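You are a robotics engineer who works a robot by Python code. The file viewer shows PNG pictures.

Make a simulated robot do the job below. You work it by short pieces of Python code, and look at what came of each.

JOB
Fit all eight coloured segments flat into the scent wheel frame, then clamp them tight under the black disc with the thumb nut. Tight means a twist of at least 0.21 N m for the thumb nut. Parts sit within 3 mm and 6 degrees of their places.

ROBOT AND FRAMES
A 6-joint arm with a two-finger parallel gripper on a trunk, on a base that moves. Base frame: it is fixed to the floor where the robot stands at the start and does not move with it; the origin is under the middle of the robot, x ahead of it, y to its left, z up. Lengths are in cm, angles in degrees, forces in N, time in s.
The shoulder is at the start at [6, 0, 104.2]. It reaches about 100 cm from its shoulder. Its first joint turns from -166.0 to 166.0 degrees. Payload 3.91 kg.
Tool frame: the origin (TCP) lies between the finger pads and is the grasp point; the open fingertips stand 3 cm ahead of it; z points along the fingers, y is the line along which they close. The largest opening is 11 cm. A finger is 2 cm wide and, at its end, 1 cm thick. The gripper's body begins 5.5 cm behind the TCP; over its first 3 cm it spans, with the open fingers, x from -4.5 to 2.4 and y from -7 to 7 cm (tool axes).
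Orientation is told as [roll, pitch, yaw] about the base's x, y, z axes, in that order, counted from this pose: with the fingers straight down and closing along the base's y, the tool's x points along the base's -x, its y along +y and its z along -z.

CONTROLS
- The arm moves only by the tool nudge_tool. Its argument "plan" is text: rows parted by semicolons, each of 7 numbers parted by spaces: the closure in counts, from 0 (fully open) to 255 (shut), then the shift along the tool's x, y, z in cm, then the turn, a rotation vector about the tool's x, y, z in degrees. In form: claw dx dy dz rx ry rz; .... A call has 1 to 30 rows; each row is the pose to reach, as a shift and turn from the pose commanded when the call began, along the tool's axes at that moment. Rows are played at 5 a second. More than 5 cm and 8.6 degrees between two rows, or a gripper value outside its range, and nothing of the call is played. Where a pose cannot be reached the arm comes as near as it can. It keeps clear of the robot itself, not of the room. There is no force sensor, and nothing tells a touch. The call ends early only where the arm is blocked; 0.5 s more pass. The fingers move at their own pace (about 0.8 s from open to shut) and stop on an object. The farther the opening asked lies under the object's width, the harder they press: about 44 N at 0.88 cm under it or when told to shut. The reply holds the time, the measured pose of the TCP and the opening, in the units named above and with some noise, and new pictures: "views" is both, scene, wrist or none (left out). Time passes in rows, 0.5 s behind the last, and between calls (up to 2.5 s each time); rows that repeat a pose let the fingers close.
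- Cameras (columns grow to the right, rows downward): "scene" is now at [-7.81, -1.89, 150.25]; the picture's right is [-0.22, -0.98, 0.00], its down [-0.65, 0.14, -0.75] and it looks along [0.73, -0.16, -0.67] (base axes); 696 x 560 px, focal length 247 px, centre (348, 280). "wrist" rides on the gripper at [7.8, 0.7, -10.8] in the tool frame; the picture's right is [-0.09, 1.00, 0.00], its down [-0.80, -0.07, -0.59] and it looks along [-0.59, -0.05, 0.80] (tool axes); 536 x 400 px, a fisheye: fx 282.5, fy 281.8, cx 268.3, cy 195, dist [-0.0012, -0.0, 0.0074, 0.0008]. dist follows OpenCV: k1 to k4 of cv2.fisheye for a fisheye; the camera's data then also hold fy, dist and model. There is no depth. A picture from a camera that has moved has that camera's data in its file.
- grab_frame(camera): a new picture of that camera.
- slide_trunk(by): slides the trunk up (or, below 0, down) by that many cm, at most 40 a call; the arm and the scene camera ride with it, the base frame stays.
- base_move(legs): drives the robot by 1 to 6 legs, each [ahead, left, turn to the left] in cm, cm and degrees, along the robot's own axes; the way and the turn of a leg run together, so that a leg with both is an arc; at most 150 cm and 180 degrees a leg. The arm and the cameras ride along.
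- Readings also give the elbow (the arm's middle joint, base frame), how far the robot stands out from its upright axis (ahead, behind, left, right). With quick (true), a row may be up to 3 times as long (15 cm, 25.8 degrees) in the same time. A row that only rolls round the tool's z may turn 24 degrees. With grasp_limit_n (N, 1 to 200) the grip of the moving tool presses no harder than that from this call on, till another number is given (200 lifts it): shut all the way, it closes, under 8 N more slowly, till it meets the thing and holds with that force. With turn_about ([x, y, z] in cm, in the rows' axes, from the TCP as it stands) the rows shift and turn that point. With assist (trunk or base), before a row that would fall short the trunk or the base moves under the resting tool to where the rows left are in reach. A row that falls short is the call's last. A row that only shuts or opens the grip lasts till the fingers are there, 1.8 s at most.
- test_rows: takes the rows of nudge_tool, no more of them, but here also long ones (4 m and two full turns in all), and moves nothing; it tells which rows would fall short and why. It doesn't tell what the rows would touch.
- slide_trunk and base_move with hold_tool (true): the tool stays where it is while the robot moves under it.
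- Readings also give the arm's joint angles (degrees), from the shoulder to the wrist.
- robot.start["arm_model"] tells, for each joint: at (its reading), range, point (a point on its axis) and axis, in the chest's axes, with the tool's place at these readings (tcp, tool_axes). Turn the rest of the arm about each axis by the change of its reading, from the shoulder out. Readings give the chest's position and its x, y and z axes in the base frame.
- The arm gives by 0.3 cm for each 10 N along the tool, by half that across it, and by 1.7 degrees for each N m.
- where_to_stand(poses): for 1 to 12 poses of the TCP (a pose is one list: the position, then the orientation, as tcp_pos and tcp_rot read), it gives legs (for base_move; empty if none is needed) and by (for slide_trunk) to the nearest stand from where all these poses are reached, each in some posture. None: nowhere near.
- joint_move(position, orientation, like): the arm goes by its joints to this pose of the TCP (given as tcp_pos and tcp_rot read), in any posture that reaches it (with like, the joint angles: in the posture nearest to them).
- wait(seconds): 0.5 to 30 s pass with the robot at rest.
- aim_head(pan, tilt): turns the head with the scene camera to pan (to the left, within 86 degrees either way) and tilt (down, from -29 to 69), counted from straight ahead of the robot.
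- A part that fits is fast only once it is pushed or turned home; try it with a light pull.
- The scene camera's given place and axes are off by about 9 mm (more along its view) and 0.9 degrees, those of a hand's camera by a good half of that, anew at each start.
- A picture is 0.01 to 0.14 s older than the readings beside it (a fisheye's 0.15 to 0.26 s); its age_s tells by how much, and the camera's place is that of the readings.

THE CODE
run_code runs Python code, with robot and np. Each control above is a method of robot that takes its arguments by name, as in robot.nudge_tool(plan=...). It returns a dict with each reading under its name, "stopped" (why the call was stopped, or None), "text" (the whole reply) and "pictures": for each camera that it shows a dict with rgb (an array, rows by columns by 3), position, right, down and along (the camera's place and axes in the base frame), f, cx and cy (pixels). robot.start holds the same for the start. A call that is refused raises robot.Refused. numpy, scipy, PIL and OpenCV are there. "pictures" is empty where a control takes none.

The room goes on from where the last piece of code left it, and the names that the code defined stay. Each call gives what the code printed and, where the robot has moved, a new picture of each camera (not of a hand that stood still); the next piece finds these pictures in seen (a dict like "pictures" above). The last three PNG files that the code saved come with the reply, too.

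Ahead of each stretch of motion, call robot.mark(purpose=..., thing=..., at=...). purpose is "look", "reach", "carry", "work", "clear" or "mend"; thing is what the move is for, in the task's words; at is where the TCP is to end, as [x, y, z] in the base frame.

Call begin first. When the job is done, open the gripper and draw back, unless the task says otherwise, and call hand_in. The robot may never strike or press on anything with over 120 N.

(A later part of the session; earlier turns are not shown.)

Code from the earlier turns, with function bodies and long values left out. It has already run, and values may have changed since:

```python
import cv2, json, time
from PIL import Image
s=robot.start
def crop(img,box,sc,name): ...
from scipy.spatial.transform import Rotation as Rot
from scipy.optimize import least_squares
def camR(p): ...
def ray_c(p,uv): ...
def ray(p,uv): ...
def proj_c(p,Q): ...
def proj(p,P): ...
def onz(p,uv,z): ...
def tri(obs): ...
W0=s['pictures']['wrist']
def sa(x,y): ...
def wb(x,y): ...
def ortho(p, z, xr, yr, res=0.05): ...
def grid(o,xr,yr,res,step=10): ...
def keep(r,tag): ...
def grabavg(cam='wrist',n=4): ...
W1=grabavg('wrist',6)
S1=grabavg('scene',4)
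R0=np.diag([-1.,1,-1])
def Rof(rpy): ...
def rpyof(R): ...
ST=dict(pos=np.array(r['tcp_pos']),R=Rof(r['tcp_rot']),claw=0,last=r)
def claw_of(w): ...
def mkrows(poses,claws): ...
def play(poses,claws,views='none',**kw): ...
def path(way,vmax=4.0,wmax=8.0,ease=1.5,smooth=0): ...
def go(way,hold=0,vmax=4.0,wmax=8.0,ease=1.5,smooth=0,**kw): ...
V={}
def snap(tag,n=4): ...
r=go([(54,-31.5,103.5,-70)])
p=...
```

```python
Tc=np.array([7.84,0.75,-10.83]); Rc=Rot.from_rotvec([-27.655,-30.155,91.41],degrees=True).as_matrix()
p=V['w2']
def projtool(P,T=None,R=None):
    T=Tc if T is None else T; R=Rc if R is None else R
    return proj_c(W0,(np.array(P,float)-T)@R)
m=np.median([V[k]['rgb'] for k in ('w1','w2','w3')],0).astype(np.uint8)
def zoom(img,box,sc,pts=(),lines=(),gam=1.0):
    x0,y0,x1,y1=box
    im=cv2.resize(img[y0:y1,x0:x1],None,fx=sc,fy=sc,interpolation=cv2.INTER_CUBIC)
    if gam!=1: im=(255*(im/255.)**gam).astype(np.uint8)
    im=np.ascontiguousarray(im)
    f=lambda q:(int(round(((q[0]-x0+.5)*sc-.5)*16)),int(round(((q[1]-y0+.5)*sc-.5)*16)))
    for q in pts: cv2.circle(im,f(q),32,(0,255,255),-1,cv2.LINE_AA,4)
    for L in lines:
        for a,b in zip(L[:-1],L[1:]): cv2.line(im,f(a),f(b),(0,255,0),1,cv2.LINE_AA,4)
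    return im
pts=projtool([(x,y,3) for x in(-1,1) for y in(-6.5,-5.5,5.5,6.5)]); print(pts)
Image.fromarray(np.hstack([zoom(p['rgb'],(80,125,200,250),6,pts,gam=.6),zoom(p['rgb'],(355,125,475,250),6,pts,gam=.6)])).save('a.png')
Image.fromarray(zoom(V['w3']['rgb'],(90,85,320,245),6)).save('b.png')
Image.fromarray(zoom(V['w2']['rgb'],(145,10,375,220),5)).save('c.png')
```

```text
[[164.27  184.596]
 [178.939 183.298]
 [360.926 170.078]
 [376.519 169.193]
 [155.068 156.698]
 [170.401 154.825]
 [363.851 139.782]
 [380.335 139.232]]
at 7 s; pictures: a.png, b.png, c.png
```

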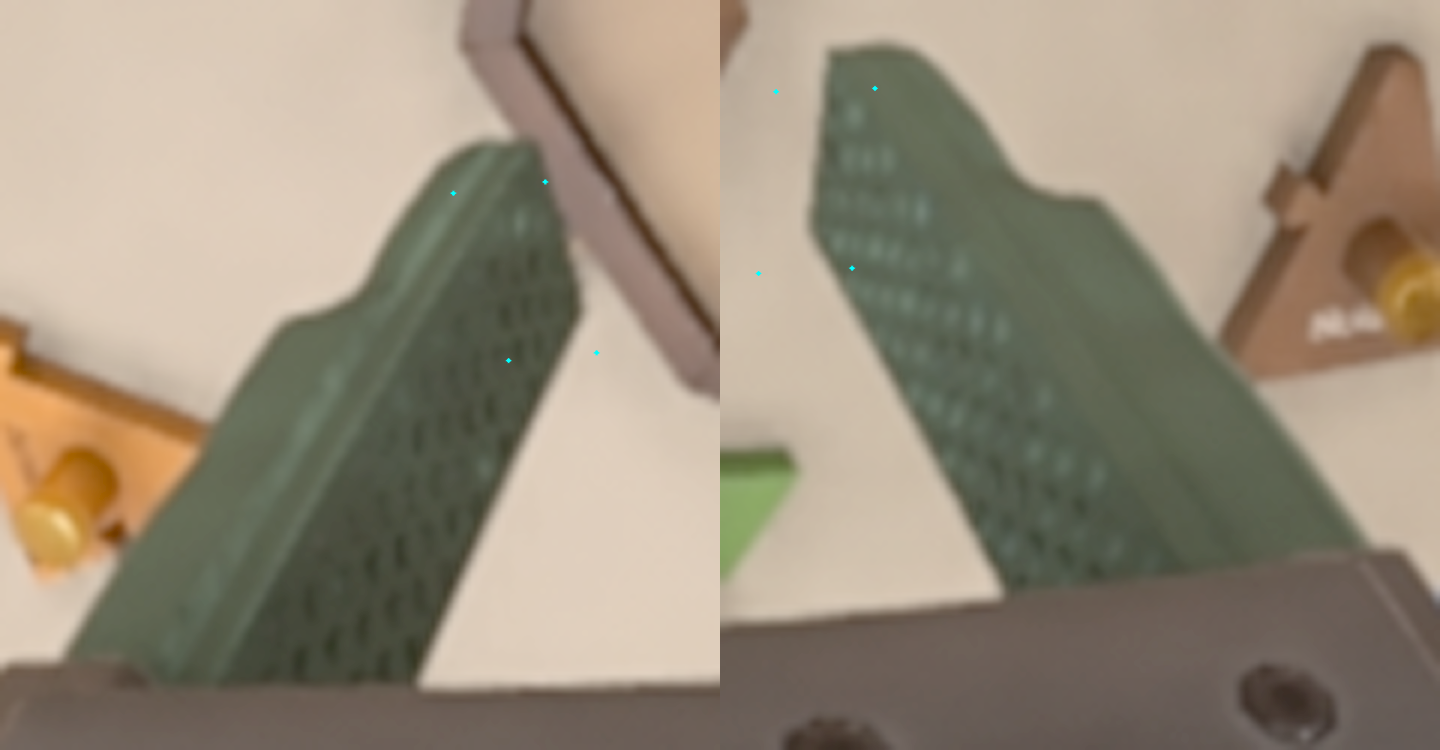

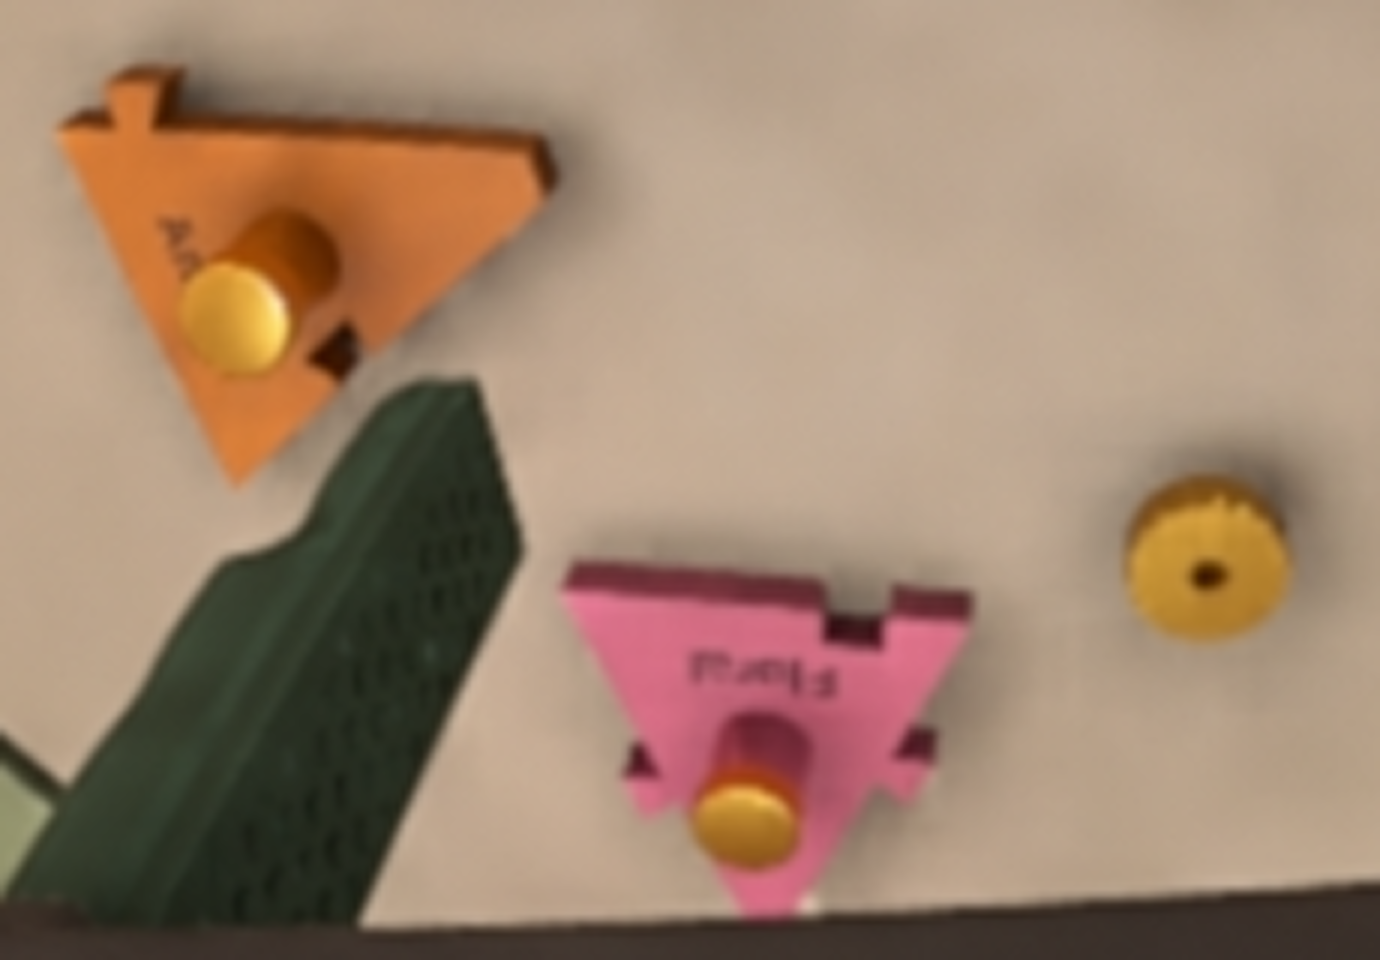

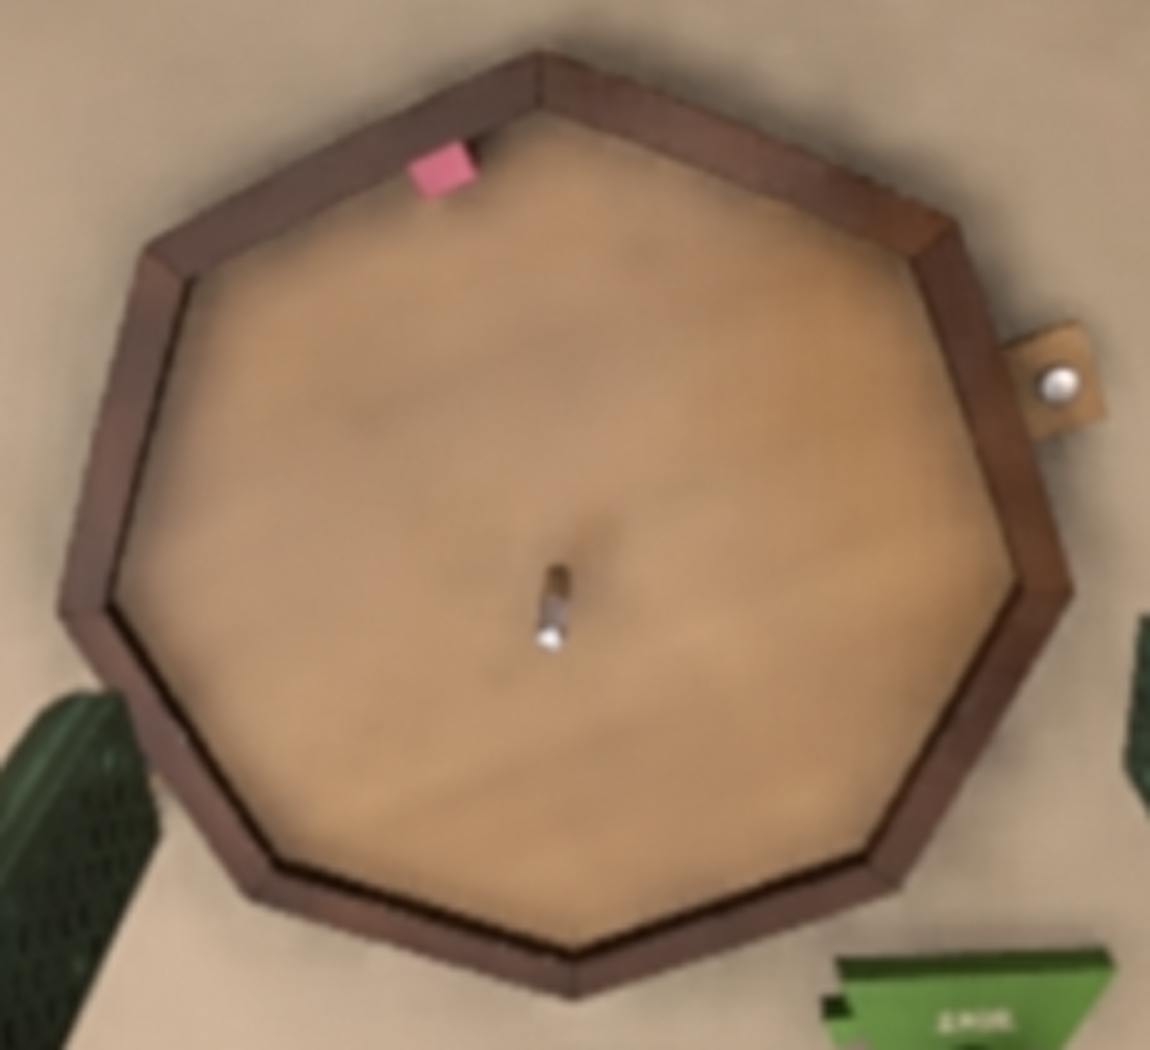

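```python
def o2p(tag,c,r_,x1,y1,res,z=88.3): return proj(V[tag],np.array([x1-res*r_,y1-res*c,z]))
A=lambda c,r_:('w1',o2p('w1',c,r_,102,32,.04)); C_=lambda c,r_:('w1',o2p('w1',c,r_,85,0,.05))
B=lambda c,r_:('w2',o2p('w2',c,r_,85,2,.04)); D=lambda c,r_:('w3',o2p('w3',c,r_,78,-15,.04))
obs={'screwL':[A(890,937),B(162,521)],'stud':[C_(335,565),B(440,683)],'nut':[C_(787,527),D(616,479)],'pinkk':[C_(978,685),D(829,663)],
 'c0':[B(483,404),D(55,220)],'c1':[C_(486,437),B(667,542),D(241,355)],'c2':[C_(514,608),B(699,766),D(275,581)],'c3':[C_(407,757),B(563,949)],'c4':[C_(230,784),B(340,984)],
 'g1':[B(460,231),D(40,46)],'g2':[B(556,393),D(148,208)],
 'bluek':[A(584,659),('w2',np.array([491.,62]))],'brownk':[A(906,381),('w2',np.array([472.5,173]))]}
zz=lambda x,y,b,sc:np.array([b[0]+(x+.5)/sc-.5,b[1]+(y+.5)/sc-.5])
fing=[((1,-5.5,3),zz(538,141,(80,125),6)),((-1,-5.5,3),zz(582,315,(80,125),6)),((1,5.5,3),zz(109,50,(355,125),6)),((-1,5.5,3),zz(89,225,(355,125),6))]
def toolpose(p):
    R=camR(p)@Rc.T; return p['position']-R@Tc,R
def cam(p,h,dv=None):
    P,R=toolpose(p)
    if dv is not None: P=P+dv[:3]; R=Rot.from_rotvec(dv[3:],degrees=True).as_matrix()@R
    Rr=R@Rot.from_rotvec(h[3:6],degrees=True).as_matrix()@Rc
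    q=dict(p); q['position']=P+R@(Tc+h[:3]); q['right'],q['down'],q['along']=Rr.T; return q
names=list(obs); X0=np.array([tri([(V[t],uv) for t,uv in obs[n]])[0] for n in names])
def res(x,wf):
    h=x[:6]; X=x[6:].reshape(-1,3); cs={t:cam(V[t],h) for t in ('w1','w2','w3')}
    out=[proj(cs[t],X[i])-uv for i,n in enumerate(names) for t,uv in obs[n]]
    out+=[wf*(projtool(P,Tc+h[:3],Rot.from_rotvec(h[3:6],degrees=True).as_matrix()@Rc)-uv) for P,uv in fing]
    out.append(h/0.5*0.5)
    return np.concatenate(out)
for wf in (0,1):
    sol=least_squares(res,np.r_[np.zeros(6),X0.ravel()],args=(wf,),loss='soft_l1')
    print(wf,sol.x[:6],np.sqrt(np.mean(sol.fun**2))); print(sol.fun[-14:-6])
for n,X in zip(names,sol.x[6:].reshape(-1,3)): print(n,X)
H=sol.x[:6].copy()
```

```text
0 [-0.759  1.031  0.042  0.404 -0.399 -0.445] 0.39632116968647313
[-0. -0. -0. -0. -0. -0. -0. -0.]
1 [-0.607 -0.168  0.629  0.247 -0.624  0.298] 0.5649618365723615
[-0.656 -0.499  1.21   0.633 -0.156 -1.647 -0.179  1.289]
screwL [65.115 -5.556 86.041]
stud [ 57.511 -15.601  90.083]
nut [ 58.837 -40.657  87.808]
pinkk [ 51.432 -47.669  89.428]
c0 [ 69.033 -18.304  87.943]
c1 [ 63.644 -25.625  87.918]
c2 [ 54.757 -26.953  87.749]
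c3 [ 47.149 -21.882  87.129]
c4 [ 45.831 -12.669  87.247]
g1 [ 76.31  -17.636  87.493]
g2 [ 70.158 -21.882  86.927]
bluek [75.947  7.935 89.027]
brownk [86.432 -4.394 89.064]
at 7 s; pictures: none, as the robot has not moved
```

```python
from scipy.ndimage import map_coordinates, gaussian_filter
T225=np.tan(np.radians(22.5)); C225=np.cos(np.radians(22.5)); S225=np.sin(np.radians(22.5))
COL=['pink','orange','yellow','green','blue','brown','red','purple']
G=dict(hx=H[0],hy=H[1],hz=H[2],hrx=H[3],hry=H[4],hrz=H[5],fx=57.4,fy=-15.3,fa=143.5,ain=9.8,aout=11.0,zrim=87.5,zfl=86.5,zt=85.9,th=1.0,a=9.65,u0=1.2,g=0.05,uk=6.2,rk=1.0,hk=2.6,fw=1.0)
HK=['hx','hy','hz','hrx','hry','hrz']
def hv(G): return np.array([G[k] for k in HK])
def dvv(G,t): return np.array([G.get('%s_d%d'%(t,i),0.) for i in range(6)])
def camv(G,t): return cam(V[t],hv(G),dvv(G,t))
def rot2(a): a=np.radians(a); return np.array([[np.cos(a),-np.sin(a)],[np.sin(a),np.cos(a)]])
def gmask(opening,G,grow=0.15):
    m=np.zeros((400,536),np.uint8)
    cv2.fillPoly(m,[np.array([(0,236),(70,232),(200,233),(300,229),(400,221),(470,211),(536,211),(536,400),(0,400)])],1)
    h=hv(G); T=Tc+h[:3]; R=Rot.from_rotvec(h[3:],degrees=True).as_matrix()@Rc
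    for sg in(-1,1):
        for z0,z1,t0,t1,w in((3.05,1.2,0.9,1.25,1.03),(1.2,0.5,1.25,1.9,1.1),(0.5,-5.5,1.9,2.0,1.2)):
            P=[(x*(w+grow),sg*(opening/2+y),z) for z,t in((z0,t0),(z1,t1),((z0+z1)/2,(t0+t1)/2)) for x in(-1,1) for y in(-grow,t+grow)]
            cv2.fillConvexPoly(m,cv2.convexHull(np.round(projtool(P,T,R)).astype(np.int32)),1)
    yy,xx=np.mgrid[:400,:536]; m[np.hypot(xx-268,yy-195)>295]=1; m[:3]=1; m[:,:3]=1; m[:,-3:]=1
    return cv2.dilate(m,np.ones((3,3),np.uint8))
def octa(G,key):
    an=np.radians(G['fa']+22.5+45*np.arange(-1,8)); R=G[key]/C225
    return np.stack([G['fx']+R*np.cos(an),G['fy']+R*np.sin(an)],1)   # CCW, side k from k to k+1
def sidept(sg,s,n,g):  # s along the seam from the wheel centre, n outward from the piece's side
    return np.array([s*C225-(n-g)*S225, sg*(s*S225+(n-g)*C225)])
TABS={}   # colour: {side:(kind,key)}
def outline(G,c):
    a,u0,g=G['a'],G['u0'],G['g']; v=lambda u:u*T225-g/C225
    pts=[]; kinds=[]
    def feat(sg):
        if c not in TABS or sg not in TABS[c]: return []
        kind,key=TABS[c][sg]; s0=G[key]
        if kind=='tab': w0,w1,L=G['tw0'],G['tw1'],G['tl']
        else: w0,w1,L=G['nw0'],G['nw1'],-G['nl']
        return [sidept(sg,s0-w0,0,g),sidept(sg,s0-w1,L,g),sidept(sg,s0+w1,L,g),sidept(sg,s0+w0,0,g)]
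    f=feat(-1); pts+=[np.array([u0,-v(u0)])]+f; kinds+=['s']+(['t','t','t','s'] if f else [])
    pts+=[np.array([a,-v(a)])]; kinds+=['o']
    if c=='pink' and 'kv' in G:
        pts+=[np.array([a,G['kv']-G['knw']]),np.array([a-G['knl'],G['kv']-G['knw']]),np.array([a-G['knl'],G['kv']+G['knw']]),np.array([a,G['kv']+G['knw']])]; kinds+=['t','t','t','o']
    f=feat(1)[::-1]; pts+=[np.array([a,v(a)])]+f; kinds+=['s']+(['t','t','t','s'] if f else [])
    pts+=[np.array([u0,v(u0)])]; kinds+=['a']
    return np.array(pts+[pts[0]]),kinds
def objT(G,o,t):
    """pose (origin at top face over the wheel's centre, R) of instance o='colour' on table, 'colour@f' in frame, 'colour@h..' in hand"""
    if '@h' in o:
        P,R=toolpose(V[t]); dv=dvv(G,t); P=P+dv[:3]; R=Rot.from_rotvec(dv[3:],degrees=True).as_matrix()@R
        Rl=Rot.from_euler('zxy',[G[o+'_a'],G.get(o+'_rx',0),G.get(o+'_ry',0)],degrees=True).as_matrix()
        Rw=R@R0@Rl
        return P+R@R0@np.array([G[o+'_x'],G[o+'_y'],G[o+'_z']])-Rw@np.array([G['uk'],0,0]),Rw
    z=(G['zfl'] if '@f' in o else G['zt'])+G['th']+G.get(o+'_dz',0)
    Rw=Rot.from_euler('z',G[o+'_a'],degrees=True).as_matrix()
    return np.array([G[o+'_x'],G[o+'_y'],z])-Rw@np.array([G['uk'],0,0]),Rw
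def edges(G,o,t):
    """A,B (n,3) top edges, outward normals, depth of wall, kinds"""
    if o=='frame':
        O=octa(G,'aout'); I=octa(G,'ain'); z=np.full((8,1),G['zrim'])
        A=np.vstack([np.c_[O[:-1],z],np.c_[I[1:],z]]); B=np.vstack([np.c_[O[1:],z],np.c_[I[:-1],z]])
        dn=np.array([[0,0,G['zt']-G['zrim']]]*8+[[0,0,G['zfl']-G['zrim']]]*8); kinds=['fo']*8+['fi']*8
    else:
        L,kinds=outline(G,o.split('@')[0]); P,R=objT(G,o,t); W=P+np.c_[L,np.zeros(len(L))]@R.T
        A,B=W[:-1],W[1:]; dn=np.tile(-R[:,2]*G['th'],(len(A),1))
    return A,B,dn,kinds
def occl(G,t,objs,C):
    """masks of knobs"""
    m=np.zeros((400,536),np.uint8); an=np.linspace(0,2*np.pi,16)
    for o in objs:
        if o=='frame':
            L=np.array([[G['fx']+.45*np.cos(a),G['fy']+.45*np.sin(a),z] for a in an for z in(G['zfl'],G['zfl']+3.9)])
        else:
            P,R=objT(G,o,t); L=P+np.array([[G['uk']+1.15*np.cos(a),1.15*np.sin(a),z] for a in an for z in(0,G['hk']+.1)])@R.T
        uv=proj(C,L)
        if np.abs(uv).max()<2000: cv2.fillConvexPoly(m,cv2.convexHull(np.round(uv).astype(np.int32)),1)
    return cv2.dilate(m,np.ones((3,3),np.uint8))
def bodymask(G,o,t,C):
    A,B,dn,k=edges(G,o,t); m=np.zeros((400,536),np.uint8)
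    f=np.linspace(0,1,6)[:-1]
    for d in(0,.5,1):
        L=np.concatenate([a+d*n+f[:,None]*(b-a) for a,b,n in zip(A,B,dn)]); uv=proj(C,L)
        if np.abs(uv).max()<2000: cv2.fillPoly(m,[np.round(uv).astype(np.int32)],1)
    return cv2.dilate(m,np.ones((5,5),np.uint8))
def measure(G,t,objs,rng=2.5,tabs=True,allobjs=None,thr=6):
    p=V[t]; C=camv(G,t); allobjs=allobjs or objs
    if 'f32' not in p: p['f32']=gaussian_filter(p['rgb'].astype(np.float32),(0.5,0.5,0))
    im=p['f32']; m0=gmask(p.get('opening',11.0),G)|occl(G,t,allobjs,C)
    out=[]
    for o in objs:
        m=m0.copy()
        for o2 in allobjs:
            if '@h' in o2 and o2!=o: m|=bodymask(G,o2,t,C)
        filled=any('@f' in q for q in allobjs)
        A,B,dn,kinds=edges(G,o,t); S=[]
        for i,(a,b,d,k) in enumerate(zip(A,B,dn,kinds)):
            if k=='t' and not tabs: continue
            Lg=np.linalg.norm(b-a); e=(b-a)/Lg; nrm=np.cross(e,-d/np.linalg.norm(d))
            pl=np.linalg.norm(proj(C,a)-proj(C,b))
            if pl<7 or pl>1000: continue
            mg=2.8/pl; fs=np.linspace(mg,1-mg,max(1,int(pl/3)))
            for f in fs:
                X=a+f*(b-a); facing=nrm@(C['position']-X)>0
                if k=='fi' and i==8 and 'kv' in G and abs((0.5-f)*Lg-G['kv'])<1.2: continue
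                u=proj(C,np.array([X,X+.01*e,X+d])); tg=u[1]-u[0]; tg/=np.linalg.norm(tg); n=np.array([-tg[1],tg[0]])
                wall=abs((u[2]-u[0])@n)
                if k=='fo' and facing: continue
                infr=('@f' in o) or (k=='fi' and filled and (i-8) in SLOTFULL(allobjs))
                if not facing: lv=[(0,1.0)]
                elif wall>3.0: lv=[(0,.7)]+([] if infr else [(1,.7)])
                else: continue
                for l,w in lv:
                    q=u[0] if l==0 else u[2]
                    if not(3<q[0]<532 and 3<q[1]<396): continue
                    rg=min(rng,wall*.5) if facing else rng
                    S.append((i,f,l,w,q[0],q[1],n[0],n[1],rg))
        if not S: continue
        S=np.array(S); ds=np.arange(-rng-1,rng+1.01,.25); q=S[:,4:6]; n=S[:,6:8]; tg=np.c_[n[:,1],-n[:,0]]
        prof=0
        for j in(-1,0,1):
            U=q[:,None]+ds[None,:,None]*n[:,None]+j*tg[:,None]
            prof=prof+np.stack([map_coordinates(im[...,c],[U[...,1],U[...,0]],order=3,mode='nearest') for c in range(3)],-1)/3
        U=q[:,None]+np.array([-1.5,0,1.5])[None,:,None]*n[:,None]
        bad=map_coordinates(m,[U[...,1],U[...,0]],order=0,mode='nearest').any(1)
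        gr=np.linalg.norm(np.gradient(prof,.25,axis=1),axis=2)
        for j in range(len(S)):
            if bad[j]: continue
            g_=gr[j]; pk=[k for k in range(1,len(ds)-1) if g_[k]>=g_[k-1] and g_[k]>g_[k+1] and abs(ds[k])<=S[j,8] and g_[k]>thr]
            if not pk: continue
            k=max(pk,key=lambda k:g_[k]*np.exp(-.5*(ds[k]/S[j,8])**2)); d=ds[k]+.25*.5*(g_[k-1]-g_[k+1])/(g_[k-1]-2*g_[k]+g_[k+1])
            S[j,4:6]+=d*n[j]; S[j,8]=-1
        S=S[S[:,8]<0]
        if len(S): out.append((t,o,S))
    return out
SLOT={'pink':0}
def SLOTFULL(objs): return [SLOT[o.split('@')[0]] for o in objs if '@f' in o]
def eres(G,M):
    out=[]; cs={}
    for t,o,S in M:
        if t not in cs: cs[t]=camv(G,t)
        A,B,dn,k=edges(G,o,t); i=S[:,0].astype(int)
        X=A[i]+S[:,1:2]*(B[i]-A[i])+S[:,2:3]*dn[i]
        out.append(((proj(cs[t],X)-S[:,4:6])*S[:,6:8]).sum(1)*S[:,3])
    return out
def solve(G,M,free,prior={},extra=None,fs=0.35):
    def f(x):
        g=dict(G); g.update(zip(free,x)); e=np.concatenate(eres(g,M))
        e=np.sign(e)*np.sqrt(fs*fs*np.log1p((e/fs)**2))
        return np.r_[e,[(g[k]-m)/sd for k,(m,sd) in prior.items()],extra(g) if extra else []]
    for k in free: G.setdefault(k,0.)
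    sol=least_squares(f,[G[k] for k in free],x_scale='jac',max_nfev=25)
    G.update(zip(free,map(float,sol.x)))
    try: sd=dict(zip(free,np.sqrt(np.diag(np.linalg.pinv(sol.jac.T@sol.jac)))))
    except: sd={}
    return sd
def drawfit(G,t,objs,box=(0,0,536,260),sc=3,M=(),bottom=False):
    C=camv(G,t); lines=[]; f=np.linspace(0,1,6)[:,None]
    for o in objs:
        A,B,dn,k=edges(G,o,t)
        for a,b,d in zip(A,B,dn):
            lines.append(proj(C,a+f*(b-a)))
            if bottom: lines.append(proj(C,a+d+f*(b-a)))
    pts=[q for tt,o,S in M if tt==t for q in S[:,4:6]]
    return zoom(V[t]['rgb'],box,sc,pts,[L for L in lines if np.abs(L).max()<2000])
# first poses from hand-picked outer corners, with the new calibration
def initpiece(c,t,uv1,uv2):
    P=onz(camv(G,t),[uv1,uv2],G['zt']+G['th'])[:,:2]; e=P[1]-P[0]; e/=np.linalg.norm(e); u=np.array([e[1],-e[0]])
    k=P.mean(0)-u*(G['a']-G['uk']); G[c+'_x'],G[c+'_y'],G[c+'_a']=k[0],k[1],np.degrees(np.arctan2(u[1],u[0])); print(c,k,G[c+'_a'],np.linalg.norm(P[1]-P[0]))
initpiece('pink','w3',zz(973,618,(90,85),6),zz(562,590,(90,85),6))
initpiece('orange','w3',zz(60,127,(90,85),6),zz(236,488,(90,85),6))
initpiece('green','w3',D(148,208)[1],D(40,46)[1])
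initpiece('yellow','w3',D(445,150)[1],D(316,282)[1])
initpiece('blue','w1',A(641,778)[1],A(667,590)[1])
initpiece('brown','w1',A(996,438)[1],A(874,292)[1])
initpiece('red','w1',A(700,328)[1],A(785,147)[1])
initpiece('purple','w1',A(367,790)[1],A(178,735)[1])
VO={'w1':['frame','pink','yellow','blue','brown','red','purple','orange'],'w2':['frame','green','blue','brown','red','orange'],'w3':['frame','pink','orange','yellow','green']}
Image.fromarray(drawfit(G,'w1',VO['w1'])).save('a.png');Image.fromarray(drawfit(G,'w2',VO['w2'])).save('b.png');Image.fromarray(drawfit(G,'w3',VO['w3'])).save('c.png')
```

```text
pink [ 51.519 -47.441] 99.96107306774815 8.19518640084582
orange [ 40.988 -38.755] -152.31395039987692 8.148154335867249
green [ 71.649 -16.804] -56.49244709580884 7.959132229547957
yellow [ 67.517 -33.932] 45.49061459916327 7.664250669637196
blue [75.989  8.   ] -98.29227026757364 7.797268657450429
brown [86.42  -4.462] -50.34203165882506 7.834887510533558
red [95.369  3.914] -115.48533636084342 8.295137960695218
purple [69.008 21.2  ] -16.444989833187513 8.024736044931918
at 7 s; pictures: a.png, b.png, c.png
```

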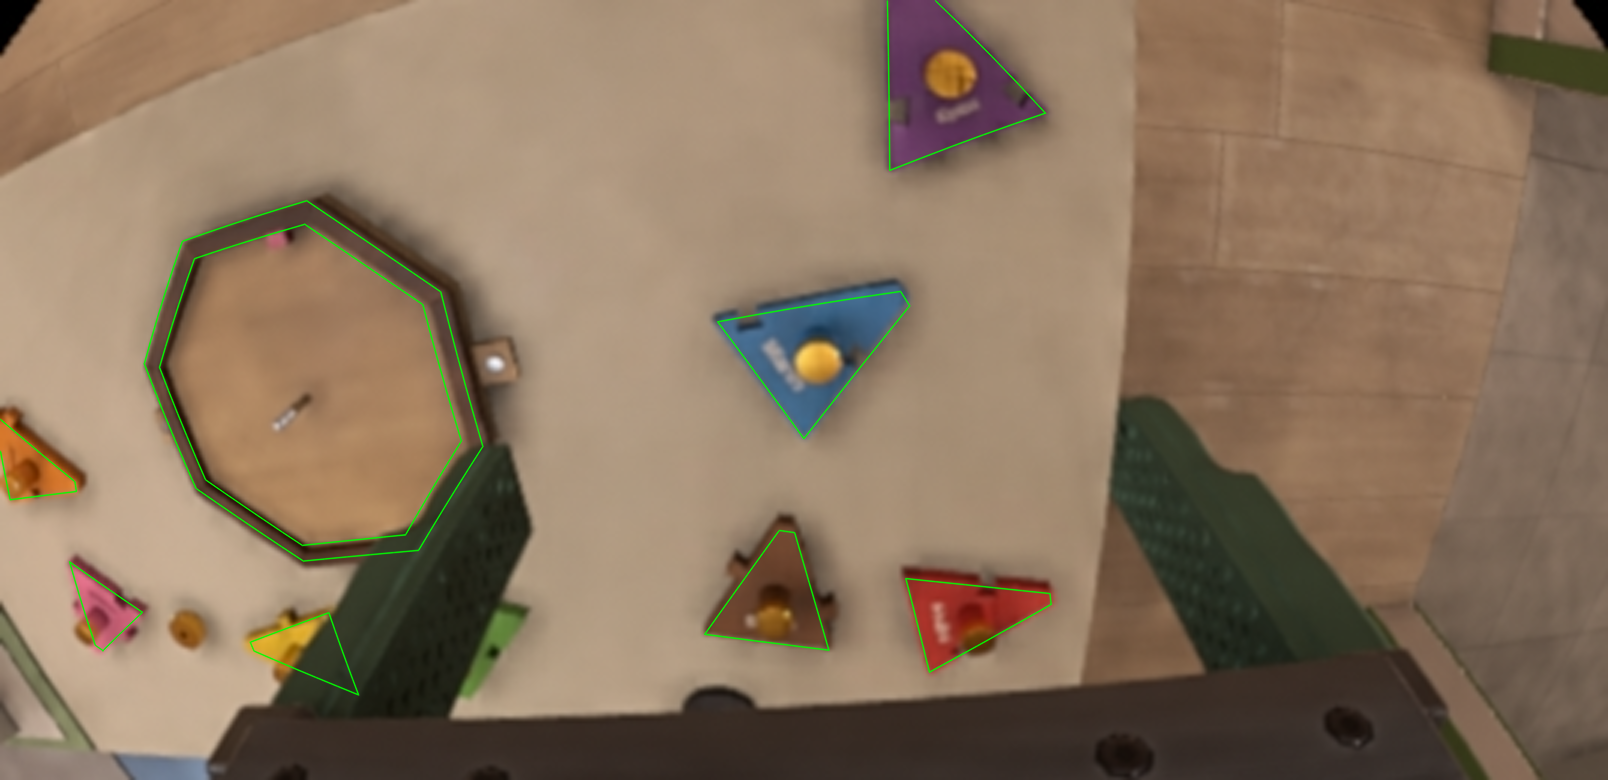

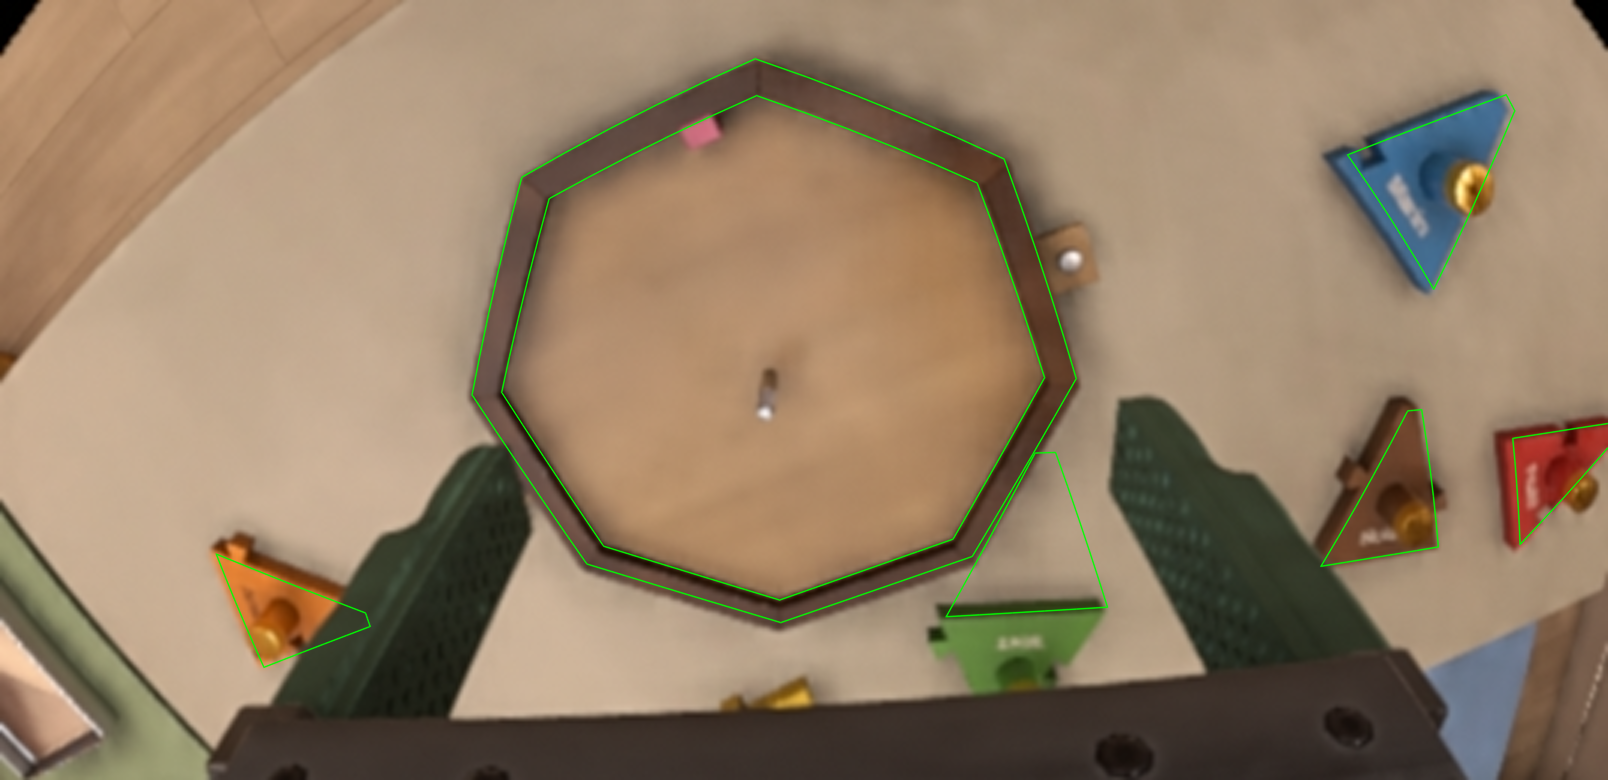

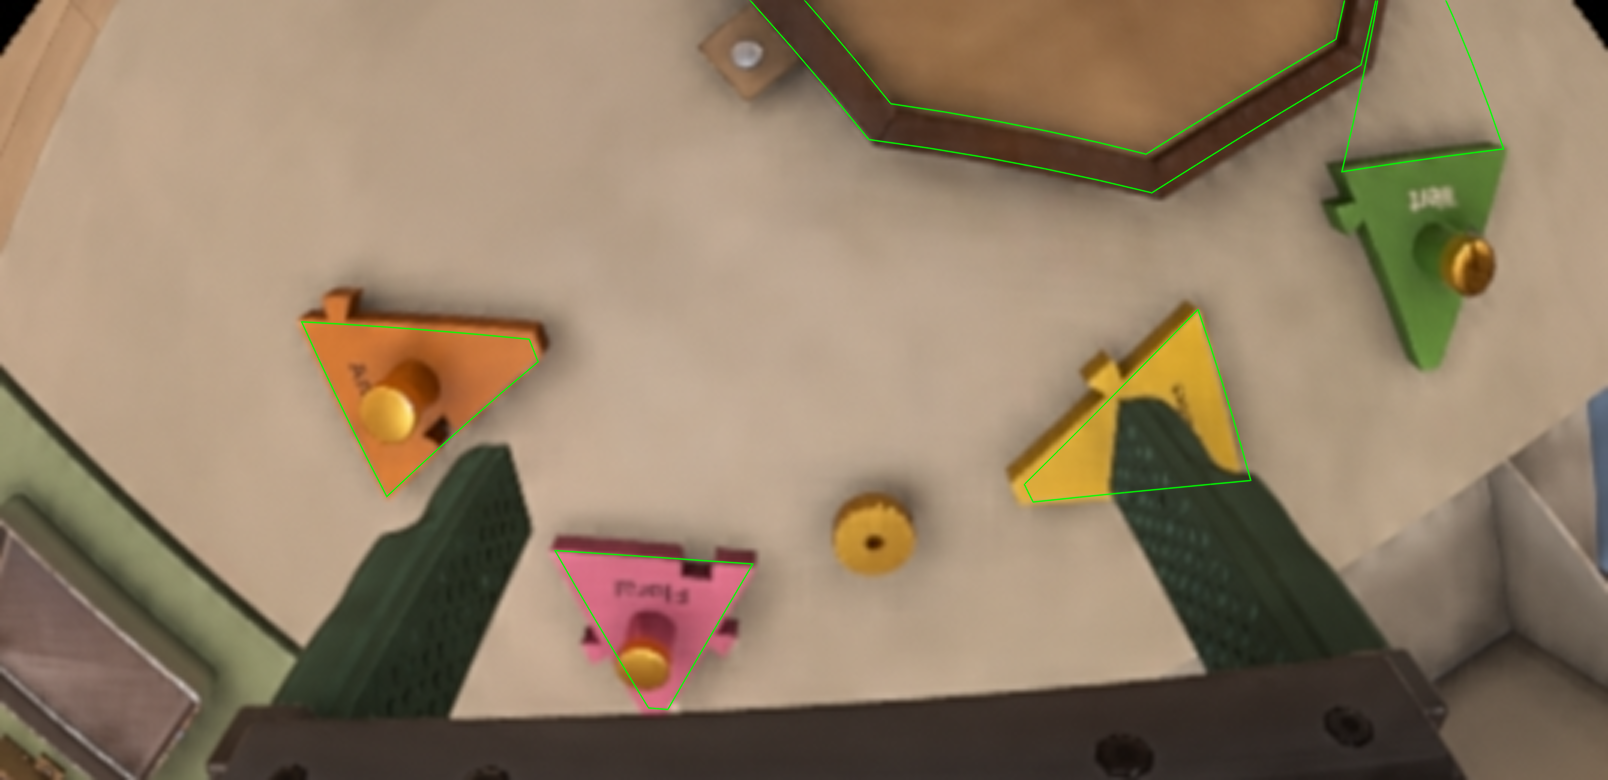

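```python
initpiece('green','w3',D(40,46)[1],D(148,208)[1])
def fingres(g,w=0.3):
    h=hv(g); T=Tc+h[:3]; R=Rot.from_rotvec(h[3:],degrees=True).as_matrix()@Rc
    return np.concatenate([w*(projtool((P[0]*g['fw'],P[1],P[2]),T,R)-uv) for P,uv in fing])
def bundle(VO,shape,iters=(3.5,2.5,2),tabs=True,sp=0.02,sr=0.025,fixed=(),pr={}):
    objs=sorted({o for v in VO.values() for o in v if o!='frame'})
    free=HK+['fx','fy','fa','fw']+list(shape)+[o+k for o in objs for k in (('_x','_y','_a')+(('_z','_rx','_ry') if '@h' in o else ()))]+['%s_d%d'%(t,i) for t in VO for i in range(6)]
    free=[k for k in free if k not in fixed]
    prior={k:(0,1.5) for k in HK}; prior['fw']=(1,.1)
    for t in VO:
        for i in range(6): prior['%s_d%d'%(t,i)]=(0,(sp if i<3 else sr)/0.3)
    for o in objs:
        if '@h' in o:
            prior[o+'_rx']=(0,2); prior[o+'_ry']=(0,2)
    prior.update(pr)
    for rg in iters:
        M=sum([measure(G,t,VO[t],rg,tabs) for t in VO],[])
        sd=solve(G,M,free,prior,fingres)
    e=np.concatenate(eres(G,M)); print('n',len(e),'mad',np.median(np.abs(e)).round(3),'fing',fingres(G,1))
    print({k:(round(G[k],3),round(sd[k]*.4,3)) for k in HK+['fx','fy','fa','fw']+list(shape) if k in sd})
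    for t in VO: print(t,dvv(G,t))
    return M
t0=time.time()
M=bundle(VO,['ain','aout','zrim','zfl','zt','th','a','u0'])
print(time.time()-t0)
def local(c,t,res=0.025,o=None):
    P,R=objT(G,o or c,t); us=np.arange(11,0,-res); vs=np.arange(5.5,-5.5,-res); U,Vv=np.meshgrid(us,vs,indexing='ij')
    uv=proj(camv(G,t),P+np.stack([U,Vv,0*U],-1)@R.T).astype(np.float32)
    im=cv2.remap(V[t]['rgb'],uv[...,0],uv[...,1],cv2.INTER_CUBIC)
    f=lambda q:(int(round((5.5-q[1])/res)),int(round((11-q[0])/res)))
    for sg in(-1,1):
        for s_ in range(3,11):
            cv2.line(im,f(sidept(sg,s_,1.2,0)),f(sidept(sg,s_,1.6,0)),(0,0,255),1); cv2.putText(im,str(s_),f(sidept(sg,s_,1.9,0)),0,.35,(0,0,255))
    L,k=outline(G,c)
    for q in L: cv2.circle(im,f(q),1,(0,255,255),-1)
    cv2.circle(im,f((G['uk'],0)),2,(0,255,255),-1)
    cv2.putText(im,c+' '+t,(5,430),0,.5,(255,255,255)); return im
ims=[local(c,t) for c,t in [('pink','w3'),('orange','w3'),('yellow','w3'),('green','w3'),('green','w2'),('blue','w1'),('brown','w1'),('red','w1'),('purple','w1')]]
Image.fromarray(np.vstack([np.hstack(ims[i:i+3]) for i in(0,3,6)])).save('a.png')
```

```text
green [ 75.458 -22.557] 123.50755290419119 7.959132229547957
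n 1285 mad 0.177 fing [-0.204 -0.377  0.973 -0.128 -0.877  0.049 -0.915  1.851]
{'hx': (-0.678, np.float64(0.063)), 'hy': (-0.21, np.float64(0.04)), 'hz': (0.5, np.float64(0.097)), 'hrx': (0.249, np.float64(0.042)), 'hry': (-0.064, np.float64(0.088)), 'hrz': (-0.162, np.float64(0.076)), 'fx': (57.508, np.float64(0.055)), 'fy': (-15.058, np.float64(0.064)), 'fa': (143.942, np.float64(0.107)), 'fw': (0.967, np.float64(0.029)), 'ain': (9.798, np.float64(0.014)), 'aout': (11.254, np.float64(0.015)), 'zrim': (87.39, np.float64(0.117)), 'zfl': (85.972, np.float64(0.121)), 'zt': (85.907, np.float64(0.121)), 'th': (1.06, np.float64(0.017)), 'a': (9.986, np.float64(0.024)), 'u0': (1.713, np.float64(0.051))}
w1 [-0.043 -0.048  0.027  0.003 -0.015 -0.15 ]
w2 [0.069 0.097 0.042 0.019 0.018 0.166]
w3 [-0.026 -0.049 -0.069 -0.017  0.002 -0.013]
33.72839426994324
at 7 s; pictures: a.png
```

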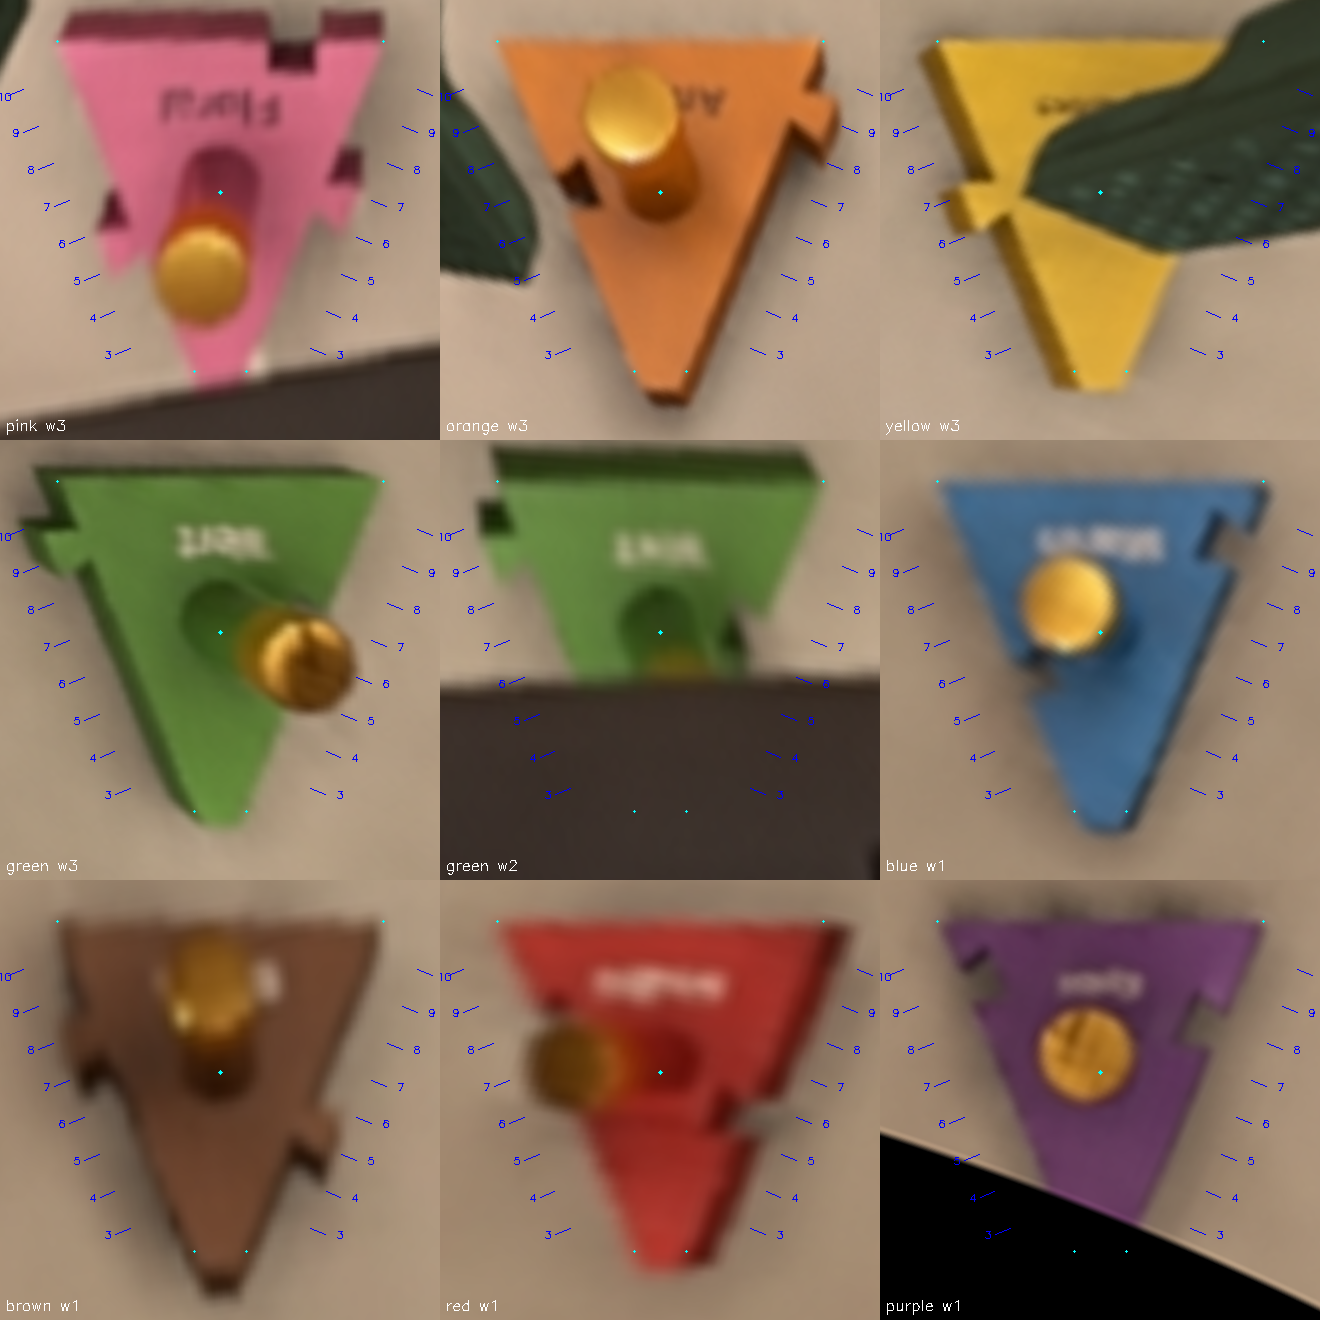

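```python
ORDER=['pink','red','yellow','green','blue','brown','purple','orange']
SLOT={c:i for i,c in enumerate(ORDER)}
TABS={'pink':{1:('tab','s0'),-1:('tab','s7')},'red':{-1:('notch','s0'),1:('notch','s1')},'yellow':{-1:('tab','s1'),1:('tab','s2')},'green':{-1:('notch','s2'),1:('tab','s3')},
 'blue':{-1:('notch','s3'),1:('notch','s4')},'brown':{-1:('tab','s4'),1:('tab','s5')},'purple':{-1:('notch','s5'),1:('notch','s6')},'orange':{-1:('tab','s6'),1:('notch','s7')}}
G.update(s0=5.7,s1=8.1,s2=6.5,s3=9.3,s4=5.1,s5=7.7,s6=9.0,s7=6.9,tw0=.35,tw1=.55,tl=.9,nw0=.48,nw1=.68,nl=.85,kv=-1.8,knw=.6,knl=.75,a=9.9,u0=1.25,ain=10.0,uk=6.35)
G['zfl']=G['zrim']-1.0
SHP=['a','u0','g','uk','th','tw0','tw1','tl','nw0','nw1','nl','kv','knw','knl','zt','zfl']
FRM=['fx','fy','fa','ain','aout','zrim','zfl','zt']
def deps(t,o):
    k=HK+['%s_d%d'%(t,i) for i in range(6)]
    if o=='frame': return k,FRM
    c=o.split('@')[0]
    return k,SHP+[v[1] for v in TABS[c].values()]+[o+q for q in('_x','_y','_a','_z','_rx','_ry','_dz')]+(['%s_d%d'%(t,i) for i in range(6)] if '@h' in o else [])
def solve(G,M,free,prior={},extra=None,fs=0.35,nit=6):
    for k in free: G.setdefault(k,0.)
    ix={k:i for i,k in enumerate(free)}; n=len(free); ep=1e-3
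    def pts(g,t,o,S):
        A,B,dn,k=edges(g,o,t); i=S[:,0].astype(int); return A[i]+S[:,1:2]*(B[i]-A[i])+S[:,2:3]*dn[i]
    for it in range(nit):
        Hs=np.zeros((n,n)); gr=np.zeros(n); cs={}
        for t,o,S in M:
            ck,ok=deps(t,o)
            if t not in cs:
                cs[t]={None:camv(G,t)}
                for k in ck:
                    if k in ix: g=dict(G); g[k]+=ep; cs[t][k]=camv(g,t)
            rf=lambda C,X:((proj(C,X)-S[:,4:6])*S[:,6:8]).sum(1)*S[:,3]
            X0=pts(G,t,o,S); e=rf(cs[t][None],X0); ks=[k for k in dict.fromkeys(ck+ok) if k in ix]
            if not ks: continue
            J=[]
            for k in ks:
                X=X0
                if k in ok: g=dict(G); g[k]+=ep; X=pts(g,t,o,S)
                J.append((rf(cs[t].get(k,cs[t][None]),X)-e)/ep)
            J=np.array(J).T; w=1/(1+(e/fs)**2); I=[ix[k] for k in ks]
            Hs[np.ix_(I,I)]+=J.T@(J*w[:,None]); gr[I]+=J.T@(w*e)
        for k,(m,sd) in prior.items():
            if k in ix: Hs[ix[k],ix[k]]+=1/sd**2; gr[ix[k]]+=(G[k]-m)/sd**2
        if extra:
            e=extra(G); ks=[k for k in HK+['fw'] if k in ix]; J=[]
            for k in ks: g=dict(G); g[k]+=ep; J.append((extra(g)-e)/ep)
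            if ks: J=np.array(J).T; I=[ix[k] for k in ks]; Hs[np.ix_(I,I)]+=J.T@J; gr[I]+=J.T@e
        Hs+=np.eye(n)*.05
        dx=-np.linalg.solve(Hs,gr)
        for k in free: G[k]=float(G[k]+dx[ix[k]])
    return dict(zip(free,map(float,np.sqrt(np.diag(np.linalg.inv(Hs))))))
t0=time.time()
for o in COL:
    k=rot2(G[o+'_a'])@np.array([.15,0]); G[o+'_x']+=k[0]; G[o+'_y']+=k[1]
M=bundle(VO,['ain','aout','zrim','zfl','zt','th','a','u0'],iters=(2,1.5,1.5),sp=.04,sr=.06)
print(time.time()-t0)
Image.fromarray(drawfit(G,'w2',VO['w2'],(145,10,375,220),5,M)).save('a.png'); Image.fromarray(drawfit(G,'w3',VO['w3'],(90,0,420,245),4,M)).save('b.png')
```

```text
n 1102 mad 0.087 fing [-0.136 -0.421  1.056 -0.141 -0.525 -0.241 -0.51   1.61 ]
{'hx': (-0.728, 0.063), 'hy': (-0.213, 0.043), 'hz': (0.502, 0.095), 'hrx': (0.255, 0.061), 'hry': (0.067, 0.089), 'hrz': (-0.084, 0.113), 'fx': (57.48, 0.06), 'fy': (-15.118, 0.068), 'fa': (143.824, 0.126), 'fw': (0.965, 0.029), 'ain': (9.953, 0.018), 'aout': (11.189, 0.019), 'zrim': (87.59, 0.121), 'zfl': (86.911, 0.125), 'zt': (85.862, 0.124), 'th': (1.069, 0.015), 'a': (10.007, 0.021), 'u0': (1.292, 0.027)}
w1 [-0.049 -0.092  0.047  0.065 -0.031 -0.18 ]
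w2 [ 0.062  0.155  0.064 -0.052  0.047  0.311]
w3 [-0.013 -0.063 -0.111  0.004  0.012 -0.122]
13.556139707565308
at 7 s; pictures: a.png, b.png
```

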